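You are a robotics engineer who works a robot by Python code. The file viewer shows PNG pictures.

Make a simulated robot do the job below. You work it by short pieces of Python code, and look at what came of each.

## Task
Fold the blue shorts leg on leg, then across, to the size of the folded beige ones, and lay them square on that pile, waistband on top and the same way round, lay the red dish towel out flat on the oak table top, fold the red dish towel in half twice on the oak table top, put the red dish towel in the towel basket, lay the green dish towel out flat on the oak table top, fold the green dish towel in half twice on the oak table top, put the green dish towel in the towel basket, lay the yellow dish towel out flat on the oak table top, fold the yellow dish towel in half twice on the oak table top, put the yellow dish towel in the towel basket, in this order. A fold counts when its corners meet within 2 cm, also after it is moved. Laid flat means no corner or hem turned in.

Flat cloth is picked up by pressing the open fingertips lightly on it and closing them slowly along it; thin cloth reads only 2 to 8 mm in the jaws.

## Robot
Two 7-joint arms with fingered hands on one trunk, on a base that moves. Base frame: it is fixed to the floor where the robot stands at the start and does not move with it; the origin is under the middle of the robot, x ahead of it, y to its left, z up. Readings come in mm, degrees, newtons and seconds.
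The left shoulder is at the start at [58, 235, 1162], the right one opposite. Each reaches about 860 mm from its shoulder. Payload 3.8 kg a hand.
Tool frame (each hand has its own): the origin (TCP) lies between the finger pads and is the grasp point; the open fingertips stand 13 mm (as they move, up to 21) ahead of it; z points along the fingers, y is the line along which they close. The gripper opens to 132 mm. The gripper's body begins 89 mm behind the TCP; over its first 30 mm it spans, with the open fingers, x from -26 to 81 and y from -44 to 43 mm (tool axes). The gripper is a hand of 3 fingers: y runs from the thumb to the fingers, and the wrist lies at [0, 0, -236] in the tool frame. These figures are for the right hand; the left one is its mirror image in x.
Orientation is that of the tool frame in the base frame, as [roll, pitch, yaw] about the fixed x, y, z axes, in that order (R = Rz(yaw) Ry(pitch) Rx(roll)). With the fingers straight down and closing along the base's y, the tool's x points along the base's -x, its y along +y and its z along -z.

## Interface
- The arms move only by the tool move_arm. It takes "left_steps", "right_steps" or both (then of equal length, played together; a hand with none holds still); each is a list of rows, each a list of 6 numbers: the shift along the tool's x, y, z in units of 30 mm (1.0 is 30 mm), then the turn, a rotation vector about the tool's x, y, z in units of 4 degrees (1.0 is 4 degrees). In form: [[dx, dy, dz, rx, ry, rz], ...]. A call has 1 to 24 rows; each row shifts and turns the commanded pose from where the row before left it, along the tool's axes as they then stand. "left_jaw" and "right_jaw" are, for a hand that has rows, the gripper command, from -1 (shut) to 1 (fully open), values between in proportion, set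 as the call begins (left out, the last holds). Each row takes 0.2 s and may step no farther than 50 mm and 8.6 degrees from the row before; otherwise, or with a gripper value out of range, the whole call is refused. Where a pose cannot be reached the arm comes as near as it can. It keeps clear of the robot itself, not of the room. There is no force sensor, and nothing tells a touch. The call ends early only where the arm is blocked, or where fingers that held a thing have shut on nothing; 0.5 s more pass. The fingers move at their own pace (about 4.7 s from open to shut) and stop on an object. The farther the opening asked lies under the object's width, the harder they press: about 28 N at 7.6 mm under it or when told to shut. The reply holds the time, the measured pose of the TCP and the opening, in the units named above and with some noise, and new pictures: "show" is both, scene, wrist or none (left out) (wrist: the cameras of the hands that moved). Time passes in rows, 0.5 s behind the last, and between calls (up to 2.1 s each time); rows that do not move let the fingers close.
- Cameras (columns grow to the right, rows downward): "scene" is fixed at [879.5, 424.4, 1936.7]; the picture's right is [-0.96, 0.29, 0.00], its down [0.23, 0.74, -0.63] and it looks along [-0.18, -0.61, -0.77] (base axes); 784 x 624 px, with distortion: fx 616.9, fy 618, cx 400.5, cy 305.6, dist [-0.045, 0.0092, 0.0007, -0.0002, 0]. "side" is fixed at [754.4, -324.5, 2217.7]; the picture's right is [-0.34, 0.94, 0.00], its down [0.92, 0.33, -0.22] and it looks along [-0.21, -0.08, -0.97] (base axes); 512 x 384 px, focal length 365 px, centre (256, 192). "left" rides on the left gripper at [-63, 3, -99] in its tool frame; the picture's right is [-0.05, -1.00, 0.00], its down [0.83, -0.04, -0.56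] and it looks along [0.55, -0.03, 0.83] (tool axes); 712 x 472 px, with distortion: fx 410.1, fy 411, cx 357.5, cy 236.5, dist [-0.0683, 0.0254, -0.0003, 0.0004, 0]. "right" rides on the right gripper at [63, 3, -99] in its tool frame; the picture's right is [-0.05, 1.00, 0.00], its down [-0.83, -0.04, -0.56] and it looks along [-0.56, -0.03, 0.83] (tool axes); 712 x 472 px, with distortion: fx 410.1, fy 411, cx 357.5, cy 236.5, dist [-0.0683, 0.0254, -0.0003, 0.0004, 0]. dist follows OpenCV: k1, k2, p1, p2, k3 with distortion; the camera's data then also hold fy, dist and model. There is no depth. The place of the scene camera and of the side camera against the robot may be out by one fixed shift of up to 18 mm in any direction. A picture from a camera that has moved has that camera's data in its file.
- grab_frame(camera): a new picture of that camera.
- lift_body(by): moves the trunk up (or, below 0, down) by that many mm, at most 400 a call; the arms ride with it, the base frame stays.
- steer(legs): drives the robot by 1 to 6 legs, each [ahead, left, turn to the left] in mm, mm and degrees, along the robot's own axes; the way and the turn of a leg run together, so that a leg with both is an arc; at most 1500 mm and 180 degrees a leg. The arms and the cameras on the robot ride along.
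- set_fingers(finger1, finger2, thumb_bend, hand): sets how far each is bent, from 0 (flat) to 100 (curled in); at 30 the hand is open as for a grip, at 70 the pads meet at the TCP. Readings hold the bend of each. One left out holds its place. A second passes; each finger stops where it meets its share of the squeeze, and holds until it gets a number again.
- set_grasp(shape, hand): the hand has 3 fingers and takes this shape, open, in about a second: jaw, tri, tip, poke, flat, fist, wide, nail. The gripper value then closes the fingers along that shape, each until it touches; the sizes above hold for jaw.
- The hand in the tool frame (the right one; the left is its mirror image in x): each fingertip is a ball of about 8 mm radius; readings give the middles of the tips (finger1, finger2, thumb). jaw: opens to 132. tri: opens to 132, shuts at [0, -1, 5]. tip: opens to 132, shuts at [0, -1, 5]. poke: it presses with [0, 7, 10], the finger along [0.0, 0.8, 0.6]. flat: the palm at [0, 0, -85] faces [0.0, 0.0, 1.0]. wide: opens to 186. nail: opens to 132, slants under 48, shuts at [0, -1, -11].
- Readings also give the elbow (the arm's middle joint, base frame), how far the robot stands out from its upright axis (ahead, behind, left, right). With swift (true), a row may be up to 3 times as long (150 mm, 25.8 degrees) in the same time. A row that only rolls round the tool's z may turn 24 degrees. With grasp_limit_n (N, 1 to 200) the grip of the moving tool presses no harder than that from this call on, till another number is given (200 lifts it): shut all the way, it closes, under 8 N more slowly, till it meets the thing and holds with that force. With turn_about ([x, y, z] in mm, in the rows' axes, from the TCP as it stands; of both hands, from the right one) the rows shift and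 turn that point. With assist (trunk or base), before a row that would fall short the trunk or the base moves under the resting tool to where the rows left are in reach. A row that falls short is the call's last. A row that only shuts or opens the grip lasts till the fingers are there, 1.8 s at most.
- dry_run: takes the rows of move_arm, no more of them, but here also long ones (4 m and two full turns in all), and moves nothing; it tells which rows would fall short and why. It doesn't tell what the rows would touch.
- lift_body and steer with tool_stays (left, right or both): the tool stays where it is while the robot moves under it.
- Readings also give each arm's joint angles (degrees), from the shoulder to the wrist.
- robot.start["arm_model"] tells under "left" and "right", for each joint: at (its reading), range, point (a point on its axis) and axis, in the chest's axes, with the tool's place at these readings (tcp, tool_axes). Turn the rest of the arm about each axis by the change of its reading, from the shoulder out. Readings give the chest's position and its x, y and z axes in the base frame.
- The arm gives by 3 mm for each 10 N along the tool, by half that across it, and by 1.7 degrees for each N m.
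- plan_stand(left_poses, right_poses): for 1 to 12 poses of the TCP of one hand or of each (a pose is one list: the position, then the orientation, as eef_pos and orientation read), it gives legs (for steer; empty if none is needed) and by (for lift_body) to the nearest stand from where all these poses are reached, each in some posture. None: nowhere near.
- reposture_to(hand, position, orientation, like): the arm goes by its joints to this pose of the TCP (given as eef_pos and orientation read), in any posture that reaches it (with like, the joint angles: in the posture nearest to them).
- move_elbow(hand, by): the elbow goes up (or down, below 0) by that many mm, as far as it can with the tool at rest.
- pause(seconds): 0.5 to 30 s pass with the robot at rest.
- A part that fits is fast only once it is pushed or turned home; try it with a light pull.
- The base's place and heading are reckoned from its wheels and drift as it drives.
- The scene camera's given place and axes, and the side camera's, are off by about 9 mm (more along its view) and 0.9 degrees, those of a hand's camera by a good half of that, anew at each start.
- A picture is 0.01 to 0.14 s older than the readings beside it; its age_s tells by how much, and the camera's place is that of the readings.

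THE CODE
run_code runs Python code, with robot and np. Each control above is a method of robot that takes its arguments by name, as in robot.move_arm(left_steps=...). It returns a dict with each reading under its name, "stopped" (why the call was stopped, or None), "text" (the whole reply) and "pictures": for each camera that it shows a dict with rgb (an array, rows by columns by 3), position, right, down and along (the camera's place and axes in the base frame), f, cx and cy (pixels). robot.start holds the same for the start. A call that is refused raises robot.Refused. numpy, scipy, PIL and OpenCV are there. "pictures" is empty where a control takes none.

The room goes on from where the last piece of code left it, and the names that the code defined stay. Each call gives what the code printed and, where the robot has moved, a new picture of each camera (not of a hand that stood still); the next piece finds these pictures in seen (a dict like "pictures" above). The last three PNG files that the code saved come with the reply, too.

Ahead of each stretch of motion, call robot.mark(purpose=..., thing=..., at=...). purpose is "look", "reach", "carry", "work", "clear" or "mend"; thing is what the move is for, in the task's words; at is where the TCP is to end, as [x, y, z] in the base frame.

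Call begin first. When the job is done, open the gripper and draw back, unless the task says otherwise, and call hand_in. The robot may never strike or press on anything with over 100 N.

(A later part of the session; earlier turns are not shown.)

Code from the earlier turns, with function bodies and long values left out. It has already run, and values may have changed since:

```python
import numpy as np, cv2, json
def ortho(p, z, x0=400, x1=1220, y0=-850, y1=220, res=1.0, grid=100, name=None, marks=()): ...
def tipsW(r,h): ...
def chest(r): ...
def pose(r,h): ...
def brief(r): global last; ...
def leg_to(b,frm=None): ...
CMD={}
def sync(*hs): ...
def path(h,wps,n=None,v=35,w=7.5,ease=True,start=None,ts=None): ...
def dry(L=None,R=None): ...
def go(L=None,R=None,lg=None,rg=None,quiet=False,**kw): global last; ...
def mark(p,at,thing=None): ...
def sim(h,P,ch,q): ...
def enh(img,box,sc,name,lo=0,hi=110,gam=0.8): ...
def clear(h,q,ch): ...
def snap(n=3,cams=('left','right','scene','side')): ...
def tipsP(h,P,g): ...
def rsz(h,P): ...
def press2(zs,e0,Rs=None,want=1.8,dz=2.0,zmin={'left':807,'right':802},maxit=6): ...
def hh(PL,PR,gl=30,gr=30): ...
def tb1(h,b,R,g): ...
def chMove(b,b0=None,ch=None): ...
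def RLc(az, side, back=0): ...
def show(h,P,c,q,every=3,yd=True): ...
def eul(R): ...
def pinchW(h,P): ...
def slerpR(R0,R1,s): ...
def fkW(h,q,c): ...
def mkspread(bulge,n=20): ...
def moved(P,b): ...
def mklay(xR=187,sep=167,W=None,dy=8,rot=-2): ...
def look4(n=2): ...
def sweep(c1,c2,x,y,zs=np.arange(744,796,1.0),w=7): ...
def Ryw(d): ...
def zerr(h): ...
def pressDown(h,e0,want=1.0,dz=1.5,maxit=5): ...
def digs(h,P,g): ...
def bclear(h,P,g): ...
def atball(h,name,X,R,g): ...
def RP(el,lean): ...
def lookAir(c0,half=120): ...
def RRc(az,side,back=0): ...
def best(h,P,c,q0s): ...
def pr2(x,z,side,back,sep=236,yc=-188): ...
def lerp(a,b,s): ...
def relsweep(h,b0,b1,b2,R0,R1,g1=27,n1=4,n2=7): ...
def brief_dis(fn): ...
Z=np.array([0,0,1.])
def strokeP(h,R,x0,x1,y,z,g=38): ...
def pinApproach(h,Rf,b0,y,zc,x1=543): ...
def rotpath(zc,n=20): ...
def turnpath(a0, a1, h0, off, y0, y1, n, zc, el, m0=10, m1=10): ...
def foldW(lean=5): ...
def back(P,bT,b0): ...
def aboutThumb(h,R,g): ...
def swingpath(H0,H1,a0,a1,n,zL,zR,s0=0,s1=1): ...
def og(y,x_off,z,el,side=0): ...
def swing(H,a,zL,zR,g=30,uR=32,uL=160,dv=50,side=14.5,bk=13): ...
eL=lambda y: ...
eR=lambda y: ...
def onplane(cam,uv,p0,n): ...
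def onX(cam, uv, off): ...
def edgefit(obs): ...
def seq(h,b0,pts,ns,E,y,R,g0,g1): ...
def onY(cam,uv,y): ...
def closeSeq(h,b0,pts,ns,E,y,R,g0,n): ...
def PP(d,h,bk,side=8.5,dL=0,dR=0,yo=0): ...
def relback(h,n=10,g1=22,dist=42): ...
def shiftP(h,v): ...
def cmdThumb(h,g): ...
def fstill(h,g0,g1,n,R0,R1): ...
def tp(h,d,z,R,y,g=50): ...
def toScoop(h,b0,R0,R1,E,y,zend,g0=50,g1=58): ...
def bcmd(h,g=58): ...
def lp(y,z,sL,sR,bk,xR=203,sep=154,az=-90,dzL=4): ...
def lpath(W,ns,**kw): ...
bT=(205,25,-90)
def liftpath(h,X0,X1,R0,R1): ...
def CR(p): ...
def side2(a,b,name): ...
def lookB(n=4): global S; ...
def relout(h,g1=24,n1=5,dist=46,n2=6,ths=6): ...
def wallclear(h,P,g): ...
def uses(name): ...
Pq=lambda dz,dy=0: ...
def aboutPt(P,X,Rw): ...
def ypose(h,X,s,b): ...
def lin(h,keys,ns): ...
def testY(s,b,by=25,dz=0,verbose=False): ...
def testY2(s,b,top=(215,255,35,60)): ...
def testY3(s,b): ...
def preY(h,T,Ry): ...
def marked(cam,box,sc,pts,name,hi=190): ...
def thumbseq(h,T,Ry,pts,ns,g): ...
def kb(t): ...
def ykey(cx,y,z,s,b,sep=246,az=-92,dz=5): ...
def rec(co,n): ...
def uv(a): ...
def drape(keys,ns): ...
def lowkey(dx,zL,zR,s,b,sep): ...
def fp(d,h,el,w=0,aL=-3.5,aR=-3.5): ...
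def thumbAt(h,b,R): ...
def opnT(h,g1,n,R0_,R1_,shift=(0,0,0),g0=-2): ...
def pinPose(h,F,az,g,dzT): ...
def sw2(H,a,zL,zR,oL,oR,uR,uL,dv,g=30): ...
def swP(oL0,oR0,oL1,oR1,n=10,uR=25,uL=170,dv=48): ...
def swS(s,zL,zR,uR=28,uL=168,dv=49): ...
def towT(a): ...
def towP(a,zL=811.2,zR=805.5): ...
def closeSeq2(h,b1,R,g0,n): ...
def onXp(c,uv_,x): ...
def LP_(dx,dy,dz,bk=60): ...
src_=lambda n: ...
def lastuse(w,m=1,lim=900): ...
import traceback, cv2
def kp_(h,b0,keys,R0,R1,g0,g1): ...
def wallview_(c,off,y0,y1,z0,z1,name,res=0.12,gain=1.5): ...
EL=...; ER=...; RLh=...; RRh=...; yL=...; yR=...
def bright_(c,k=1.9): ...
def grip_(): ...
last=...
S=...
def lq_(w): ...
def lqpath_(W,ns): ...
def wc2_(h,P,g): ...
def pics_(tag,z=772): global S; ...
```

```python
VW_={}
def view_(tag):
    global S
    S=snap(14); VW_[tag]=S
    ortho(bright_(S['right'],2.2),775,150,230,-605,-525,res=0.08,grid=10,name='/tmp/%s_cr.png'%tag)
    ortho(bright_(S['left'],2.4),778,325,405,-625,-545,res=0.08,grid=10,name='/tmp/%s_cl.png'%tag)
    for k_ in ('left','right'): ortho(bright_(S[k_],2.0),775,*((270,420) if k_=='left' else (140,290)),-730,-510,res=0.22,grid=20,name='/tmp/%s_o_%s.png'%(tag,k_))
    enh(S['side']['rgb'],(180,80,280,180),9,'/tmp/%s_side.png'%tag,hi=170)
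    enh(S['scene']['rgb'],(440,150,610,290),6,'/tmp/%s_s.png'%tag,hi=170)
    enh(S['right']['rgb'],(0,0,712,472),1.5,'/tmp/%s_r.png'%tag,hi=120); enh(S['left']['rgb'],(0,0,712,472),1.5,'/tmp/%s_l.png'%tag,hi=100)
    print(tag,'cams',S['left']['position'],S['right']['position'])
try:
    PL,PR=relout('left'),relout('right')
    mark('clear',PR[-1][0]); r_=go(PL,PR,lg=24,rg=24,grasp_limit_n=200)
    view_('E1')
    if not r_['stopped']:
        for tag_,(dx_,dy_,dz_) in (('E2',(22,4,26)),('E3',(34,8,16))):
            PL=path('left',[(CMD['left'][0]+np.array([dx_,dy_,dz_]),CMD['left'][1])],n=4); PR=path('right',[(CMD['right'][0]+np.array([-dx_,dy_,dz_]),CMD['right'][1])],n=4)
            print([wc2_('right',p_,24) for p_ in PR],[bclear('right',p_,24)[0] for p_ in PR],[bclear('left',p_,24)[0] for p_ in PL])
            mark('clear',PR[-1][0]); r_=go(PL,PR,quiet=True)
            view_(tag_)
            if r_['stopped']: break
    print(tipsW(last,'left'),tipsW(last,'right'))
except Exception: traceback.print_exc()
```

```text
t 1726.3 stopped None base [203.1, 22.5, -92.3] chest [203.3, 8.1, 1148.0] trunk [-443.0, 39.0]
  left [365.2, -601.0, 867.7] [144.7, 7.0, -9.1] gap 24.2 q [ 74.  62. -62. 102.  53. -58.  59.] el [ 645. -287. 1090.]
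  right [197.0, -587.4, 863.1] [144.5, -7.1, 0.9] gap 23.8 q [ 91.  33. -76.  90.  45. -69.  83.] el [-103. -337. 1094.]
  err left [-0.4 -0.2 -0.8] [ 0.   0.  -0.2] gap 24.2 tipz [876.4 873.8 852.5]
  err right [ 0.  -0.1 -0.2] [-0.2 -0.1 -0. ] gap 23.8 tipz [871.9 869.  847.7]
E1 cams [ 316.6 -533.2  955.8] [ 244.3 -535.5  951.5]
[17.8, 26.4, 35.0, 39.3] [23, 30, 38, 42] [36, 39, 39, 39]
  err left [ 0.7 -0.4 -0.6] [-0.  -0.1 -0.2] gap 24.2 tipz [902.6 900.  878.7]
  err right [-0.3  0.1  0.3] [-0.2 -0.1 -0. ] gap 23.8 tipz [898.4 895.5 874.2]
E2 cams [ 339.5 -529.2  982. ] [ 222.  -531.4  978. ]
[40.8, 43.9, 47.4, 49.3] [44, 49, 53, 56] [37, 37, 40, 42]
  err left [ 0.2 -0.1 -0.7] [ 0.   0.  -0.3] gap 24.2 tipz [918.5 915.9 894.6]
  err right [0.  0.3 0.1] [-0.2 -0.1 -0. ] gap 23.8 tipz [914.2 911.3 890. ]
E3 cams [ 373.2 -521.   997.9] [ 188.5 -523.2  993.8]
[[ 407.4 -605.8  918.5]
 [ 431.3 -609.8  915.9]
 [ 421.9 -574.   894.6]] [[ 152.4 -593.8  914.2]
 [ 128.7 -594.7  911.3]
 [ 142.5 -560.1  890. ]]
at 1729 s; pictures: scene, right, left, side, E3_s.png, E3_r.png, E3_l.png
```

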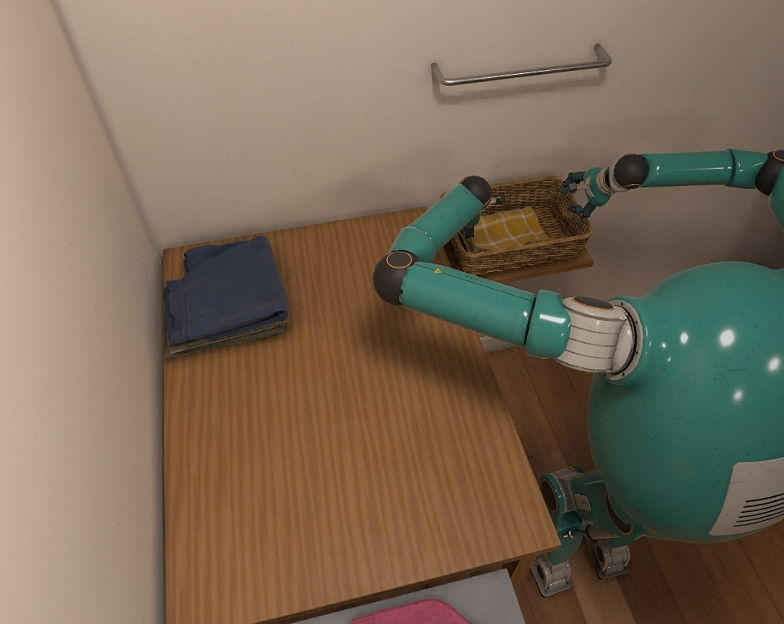

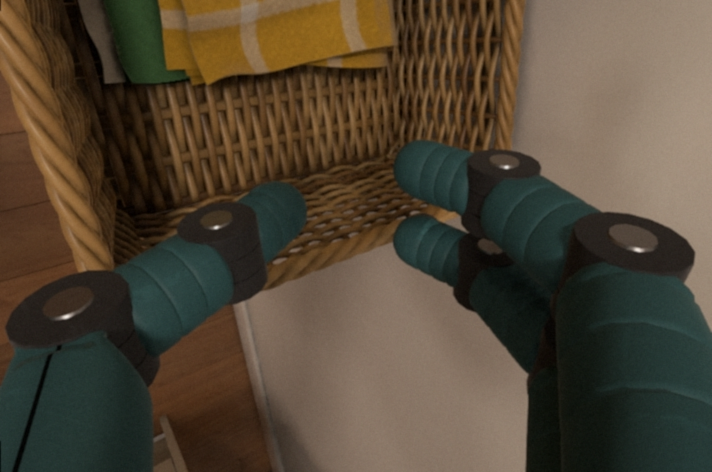

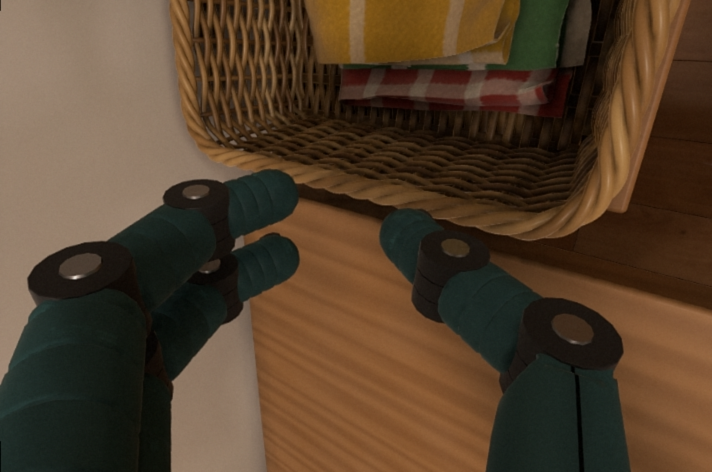

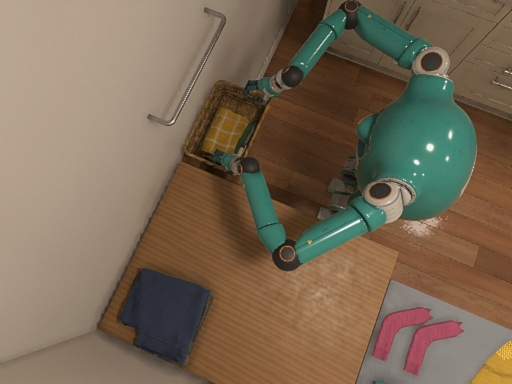

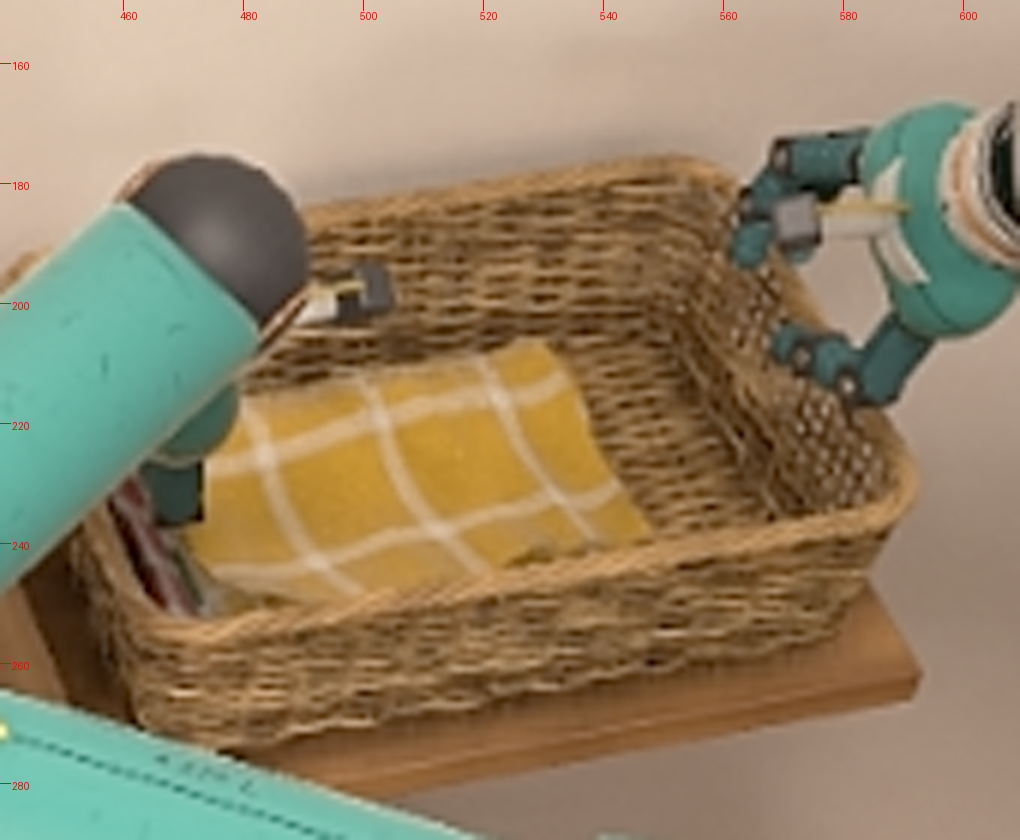

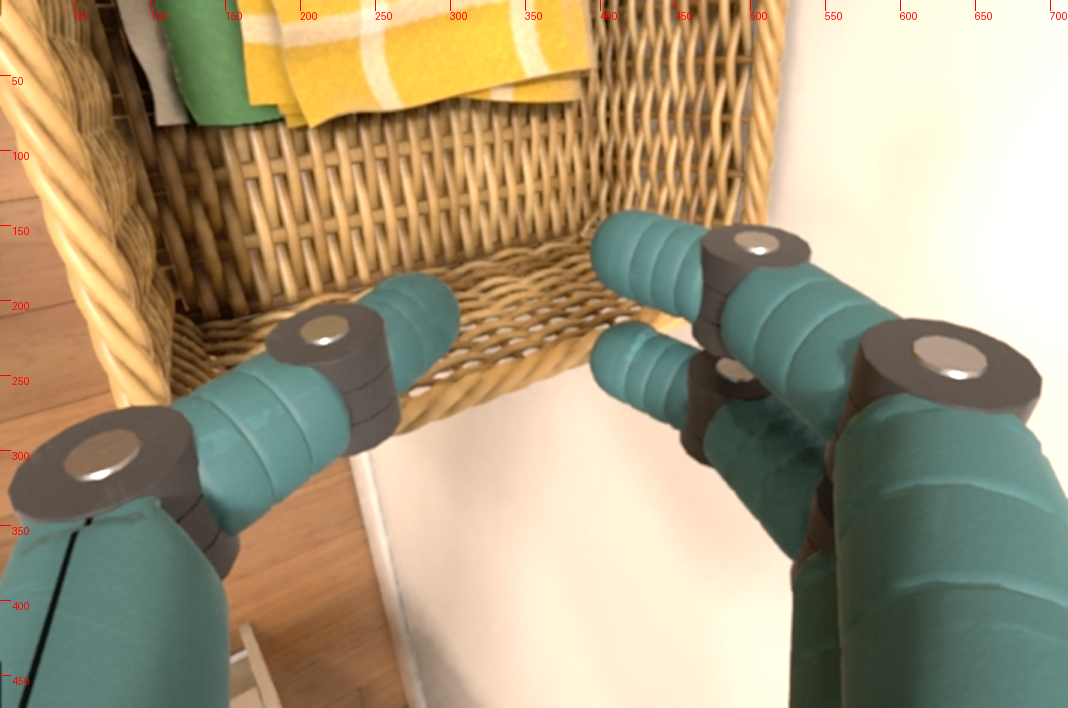

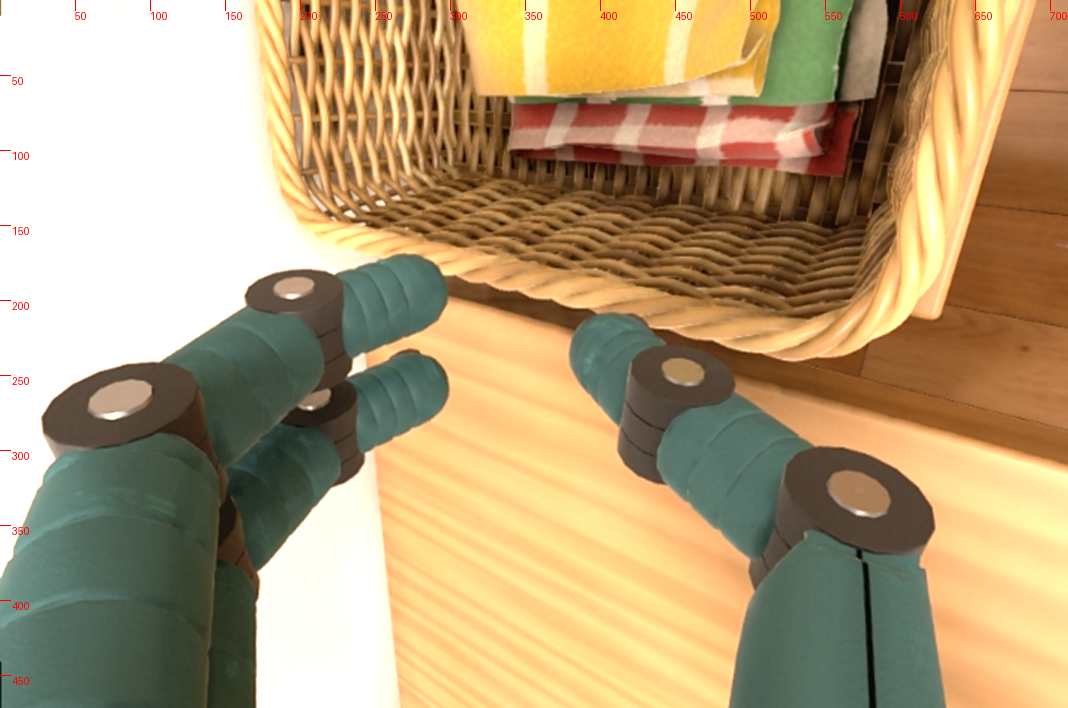

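View /tmp/E1_cr.png

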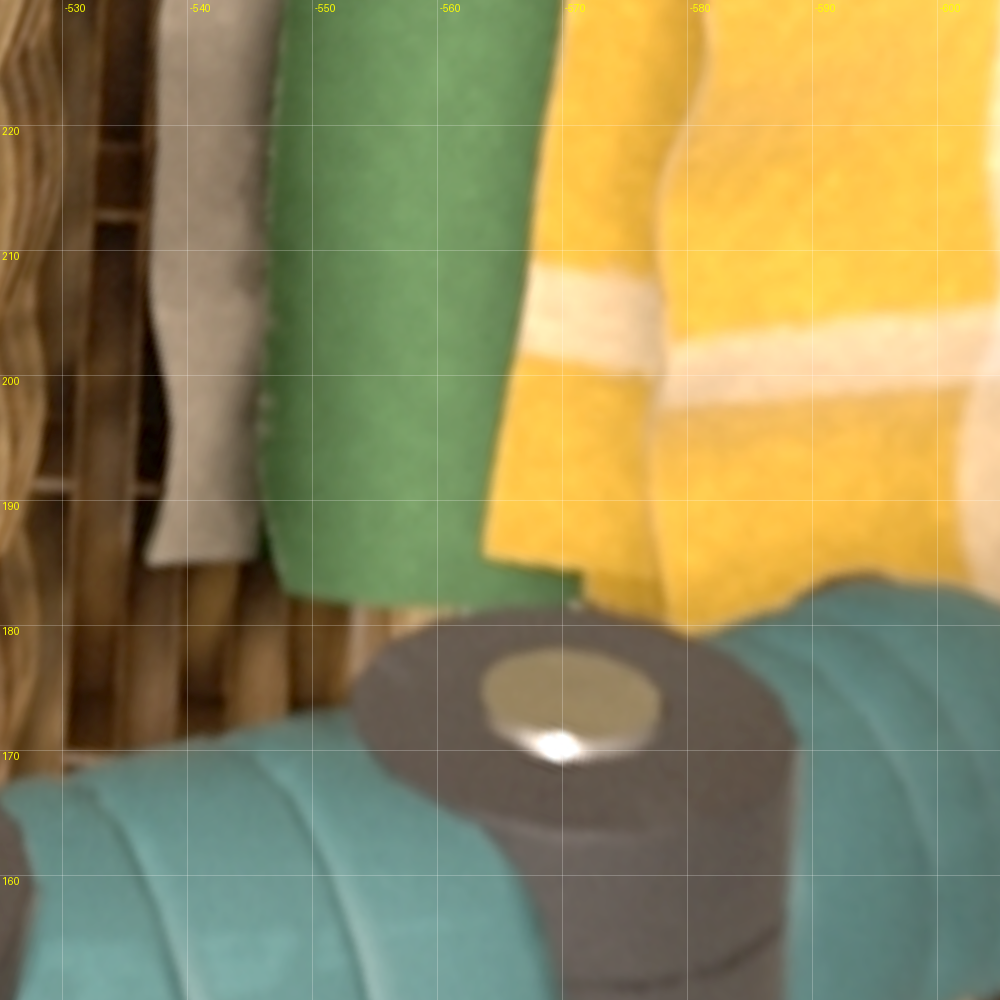

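View /tmp/E2_cr.png

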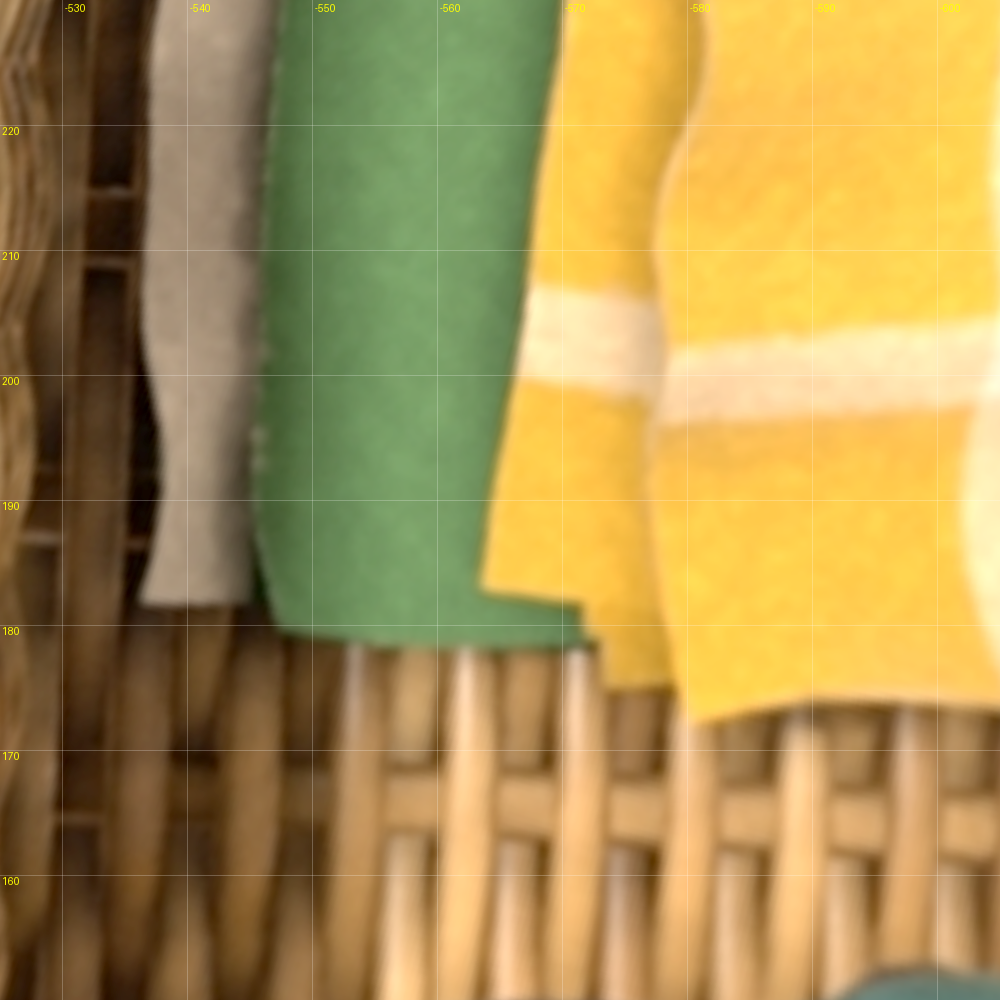

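View /tmp/E3_cr.png

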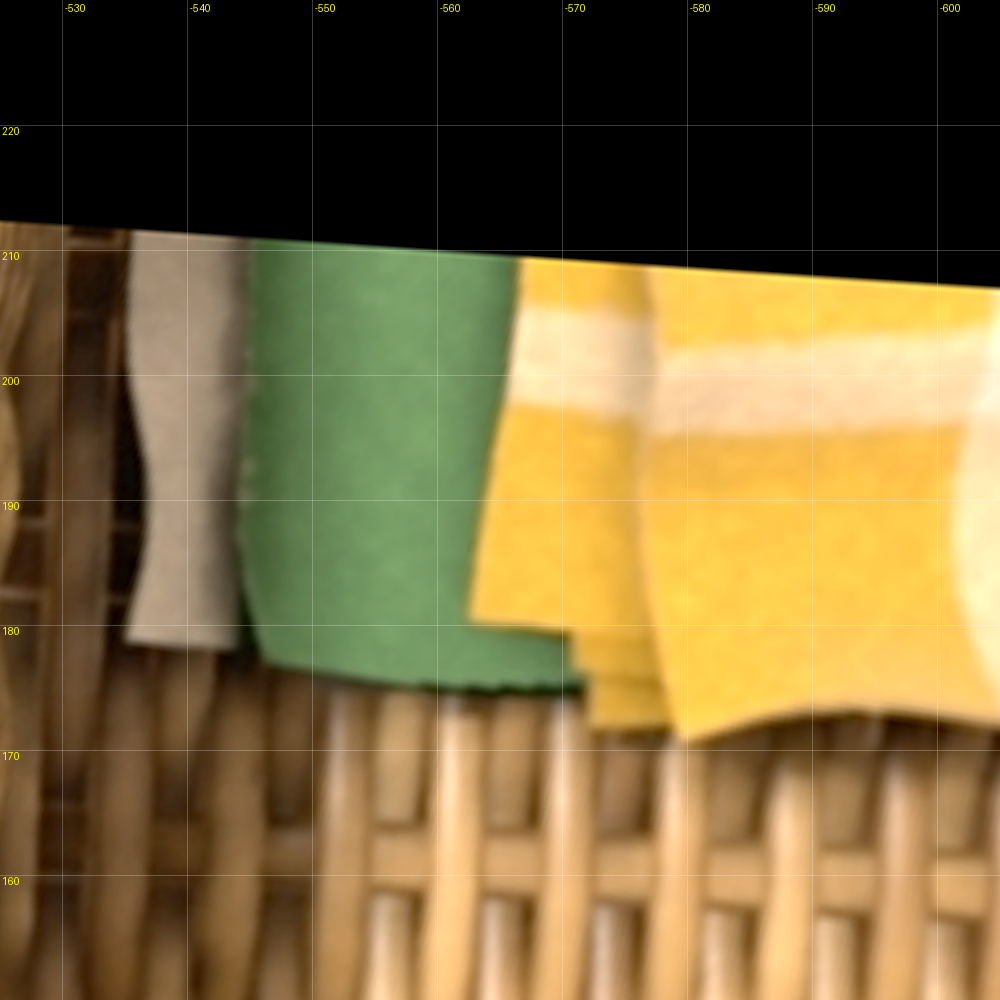

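View /tmp/E1_cl.png

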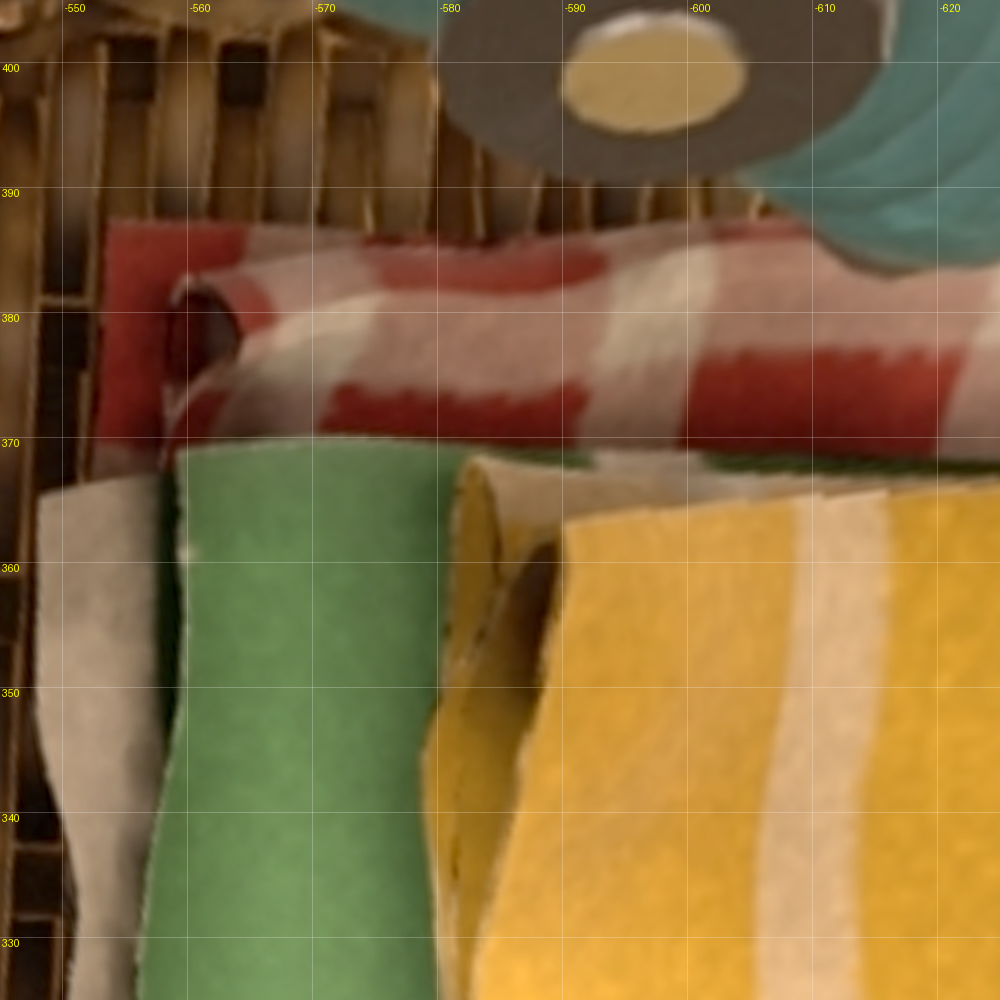

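View /tmp/E3_cl.png

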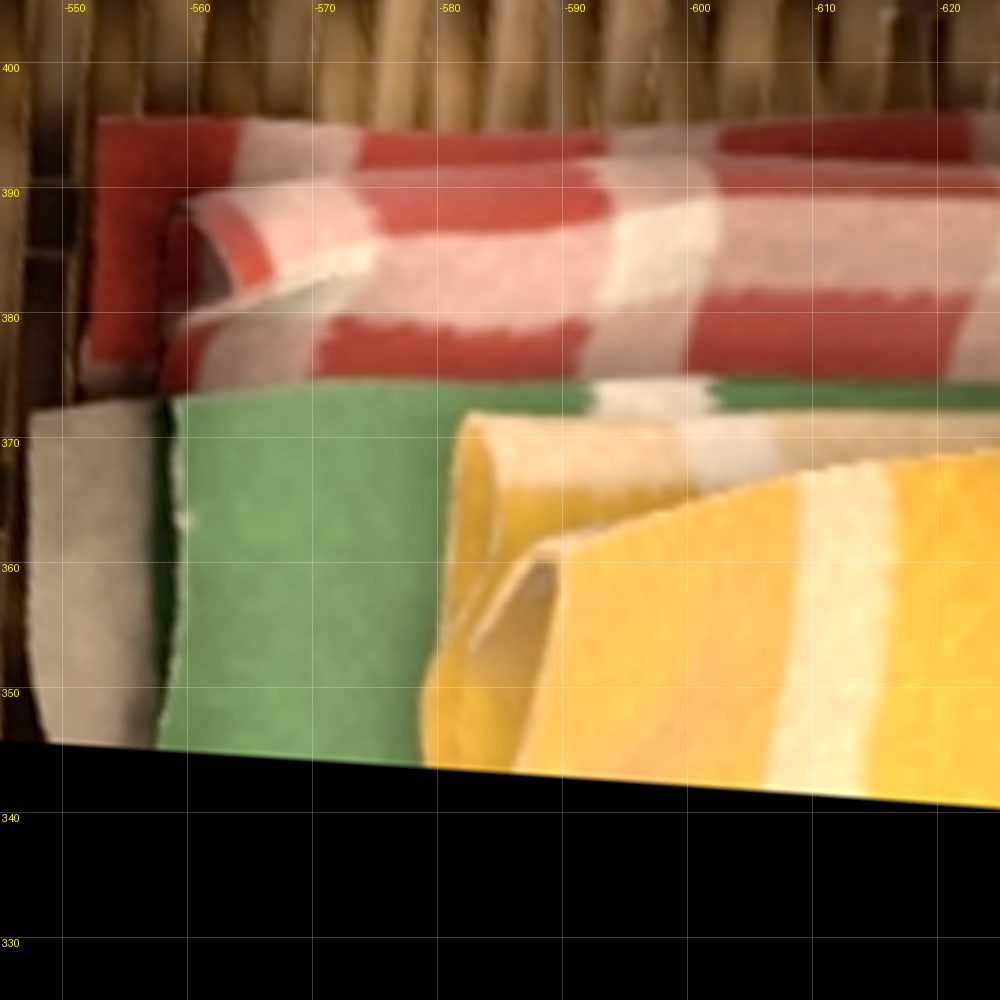

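View /tmp/E1_o_right.png

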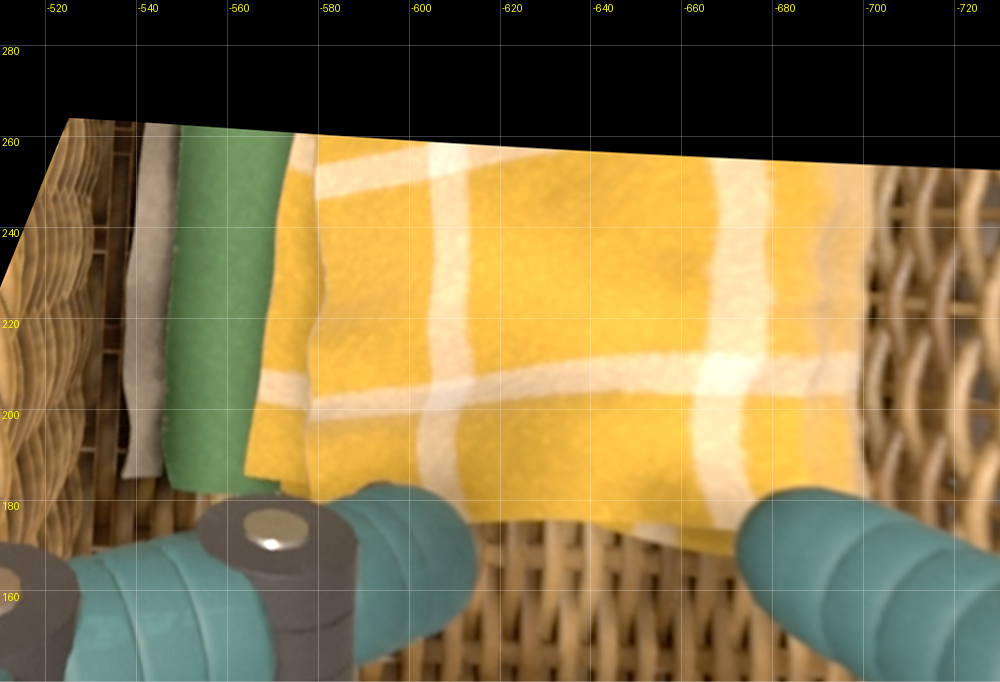

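```python
def nearR_(tag):
    S_=snap(8,('right',)); VW_[tag]=S_
    ortho(bright_(S_['right'],2.4),766,150,250,-645,-535,res=0.1,grid=10,name='/tmp/%s_o.png'%tag)
    enh(S_['right']['rgb'],(60,20,600,420),2.0,'/tmp/%s_r.png'%tag,hi=110)
    print(tag,'cam',S_['right']['position'],'tips',np.round(tipsW(last,'right'),1).tolist(),'zerr',round(float(zerr('right')),2))
def nearL_(tag):
    S_=snap(10,('left',)); VW_[tag]=S_
    ortho(bright_(S_['left'],2.4),775,325,405,-625,-545,res=0.08,grid=10,name='/tmp/%s_cl.png'%tag); print(tag,'camL',S_['left']['position'])
try:
    sync(); pin_=np.array([222,-573,0.0]); gq_=30; good_=None
    RL3=RLc(-94,10,20); RL0_=CMD['left'][1]; RR0_=CMD['right'][1]
    for az_ in (-128,-118,-108):
        bks_=np.arange(0,14,0.25); df_=[(lambda t:t[0][2]-t[2][2])(tipsP('right',tb1('right',pin_,RRc(az_,2.5,b_),gq_),gq_)) for b_ in bks_]
        bq_=float(bks_[int(np.argmin(np.abs(np.array(df_)-4.8)))]); Rq_=RRc(az_,2.5,bq_)
        PRa=kp_('right',bcmd('right',24),[([185,-573,885],0.5,6),([216,-579,852],1.0,7)],RR0_,Rq_,24,gq_)
        PRb=kp_('right',[216,-579,852],[([221,-575,815],1,3),(pin_+Z*783,1,4)],Rq_,Rq_,gq_,gq_)
        Pe_=tb1('right',pin_+Z*762,Rq_,gq_)
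        o_=sim('right',PRa+PRb+[Pe_],chest(last),last['right_joint angles']); err_=max(x_[0] for x_ in o_)
        wc_=min(wc2_('right',p_,gq_) for p_ in PRa+PRb+[Pe_])
        print(az_,bq_,'err',round(err_,1),'q',np.round(o_[-1][1]),'wall',wc_,'rail',clear('right',o_[-1][1],chest(last)),np.round(tipsP('right',Pe_,gq_),1).tolist())
        if err_<1.5 and wc_>=3: good_=az_; break
    PLa=kp_('left',bcmd('left',24),[([385,-592,872],0.7,4),([355,-599,818],1,5),([356,-597,792],1,2),([358,-596,780],1,2)],RL0_,RL3,24,24)
    PeL_=tb1('left',[358,-596,770],RL3,24)
    print('left wall',[wc2_('left',p_,24) for p_ in PLa+[PeL_]],[bclear('left',p_,24)[0] for p_ in PLa+[PeL_]],'hh',min(hh(PLa,PRa,24,30)))
    if good_ is None: PRa=[CMD['right']]*len(PLa)
    if min(wc2_('left',p_,24) for p_ in PLa+[PeL_])>2 and min(hh(PLa,PRa,24,30))>8 and dry(PLa,PRa):
        mark('mend',PLa[-1][0]); r_=go(PLa,PRa,rg=gq_,quiet=True)
        if not r_['stopped']:
            z_=CMD['left'][0][2]; press2({'left':z_-4},{'left':0.0},want=1.7,dz=2.0,zmin={'left':z_-13},maxit=6)
            PLb=kp_('left',bcmd('left',24),[([358,-596,792],1,2),([364,-596,832],1,3),([372,-584,852],1,3)],RL3,RL3,24,24)
            mark('clear',PLb[-1][0]); go(PLb,None,quiet=True); nearL_('F1')
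            PLc=kp_('left',[372,-584,852],[([412,-574,888],1,7)],RL3,RL3,24,24)
            if good_ is not None and dry(PLc,PRb):
                mark('mend',PRb[-1][0]); r_=go(PLc,PRb,quiet=True); nearL_('F2'); nearR_('F3')
                if not r_['stopped']:
                    e0={'right':zerr('right')}; z_=CMD['right'][0][2]
                    go(None,[(CMD['right'][0]-Z*5,Rq_),(CMD['right'][0]-Z*9,Rq_)],quiet=True)
                    press2({'right':z_-11.5},e0,want=1.5,dz=2.0,zmin={'right':z_-25},maxit=8)
                    nearR_('F4')
                    bnd_=[float(b_) for b_ in last['right_bend']]; print('bend',bnd_)
                    last=robot.set_fingers(finger1=bnd_[0]+4,finger2=bnd_[1]+4,hand='right'); print(last['right_bend'],last['stopped'])
                    nearR_('F5')
            else:
                go(PLc,None,quiet=True); nearL_('F2')
except Exception: traceback.print_exc()
```

```text
-128 5.75 err 0.2 q [ 93.   7. -70.  33.  71. -76.  81.] wall 10.8 rail (180, 377, 157) [[203.3, -616.5, 766.9], [184.3, -601.8, 765.9], [222.3, -572.6, 762.2]]
left wall [49.3, 47.9, 47.4, 47.7, 38.8, 30.3, 22.9, 17.3, 14.8, 12.4, 10.5, 9.6, 8.7, 6.3] [36, 34, 34, 36, 36, 34, 37, 39, 42, 40, 36, 34, 31, 21] hh 43
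every row is in reach
  err left [-0.1 -0.1  0.5] [0.2 0.1 0.3] gap 24.2 tipz [795.7 792.  781. ]
  err right [-0.1  0.5  0.1] [0.4 0.2 0.1] gap 29.2 tipz [856.6 855.7 852.9]
  err left [ 0.  -0.3 -0.5] [0.2 0.1 0.3] gap 24.2 tipz [790.7 787.  776. ]
left 787.2 preload -0.5 tipz [790.7 787.  776. ]
  err left [ 0.1 -0.4  0.3] [0.2 0.1 0.3] gap 24.2 tipz [789.5 785.8 774.8]
left 785.2 preload 0.3 tipz [789.5 785.8 774.8]
  err left [ 0.1 -0.3  0. ] [0.2 0.1 0.4] gap 24.2 tipz [787.2 783.5 772.5]
left 783.2 preload 0.0 tipz [787.2 783.5 772.5]
  err left [ 0.1 -0.1  0.4] [0.2 0.1 0.4] gap 24.2 tipz [785.6 781.9 770.9]
left 781.2 preload 0.4 tipz [785.6 781.9 770.9]
  err left [0.4 0.4 1. ] [0.3 0.2 0.4] gap 24.2 tipz [784.2 780.4 769.4]
left 779.2 preload 1.0 tipz [784.2 780.4 769.4]
  err left [ 0.2 -0.1  1.2] [0.3 0.2 0.4] gap 24.2 tipz [783.5 779.7 768.7]
left 778.3 preload 1.17 tipz [783.5 779.7 768.7]
  err left [-0.2 -0.3  0. ] [0.2 0.1 0.3] gap 22.6 tipz [867.2 863.5 851.1]
F1 camL [ 323.6 -559.5  966.1]
every row is in reach
  err left [ 0.1 -0.2 -0.6] [0.2 0.1 0.3] gap 22.6 tipz [902.6 898.9 886.5]
  err right [-1.2  0.6 -0.2] [0.2 0.3 0. ] gap 29.2 tipz [787.4 786.5 783.5]
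F2 camL [ 363.8 -549.2 1001.7]
F3 cam [ 252.7 -620.9  888.1] tips [[201.3, -616.5, 787.4], [182.6, -601.3, 786.5], [221.3, -572.0, 783.5]] zerr -0.21
  err right [-0.7  0.8 -0.5] [0.2 0.3 0. ] gap 29.2 tipz [778.1 777.2 774.2]
  err right [-1.4 -0.1 -0.7] [0.1 0.3 0. ] gap 29.2 tipz [775.4 774.5 771.5]
right 778.4 preload -0.5 tipz [775.4 774.5 771.5]
  err right [-1.5 -0.2 -0.6] [0.1 0.3 0. ] gap 29.2 tipz [773.5 772.6 769.6]
right 776.4 preload -0.4 tipz [773.5 772.6 769.6]
  err right [-1.7 -0.2 -0. ] [0.1 0.3 0. ] gap 29.2 tipz [772.1 771.2 768.2]
right 774.4 preload 0.2 tipz [772.1 771.2 768.2]
  err right [-1.4  0.7 -0.3] [0.1 0.3 0. ] gap 29.2 tipz [769.8 768.9 765.9]
right 772.4 preload -0.1 tipz [769.8 768.9 765.9]
  err right [-1.3  1.  -0.2] [0.1 0.3 0. ] gap 29.2 tipz [767.9 767.  764. ]
right 770.4 preload 0.0 tipz [767.9 767.  764. ]
  err right [-1.1  0.6  0.2] [0.2 0.2 0.1] gap 29.6 tipz [766.2 765.3 762.5]
right 768.4 preload 0.4 tipz [766.2 765.3 762.5]
  err right [-0.9  0.8  1.2] [0.2 0.2 0.1] gap 29.6 tipz [765.2 764.3 761.5]
right 766.4 preload 1.4 tipz [765.2 764.3 761.5]
F4 cam [ 252.7 -620.6  865.8] tips [[201.6, -616.3, 765.2], [182.9, -601.1, 764.3], [221.6, -571.8, 761.5]] zerr 1.19
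bend [61.0, 61.0, 61.0]
[65.0, 65.0, 60.0] None
F5 cam [ 252.6 -620.7  865.8] tips [[206.2, -611.6, 765.4], [187.5, -596.9, 763.6], [221.4, -572.0, 761.5]] zerr 1.19
at 1745 s; pictures: scene, right, left, side, F4_r.png, F5_o.png, F5_r.png
```

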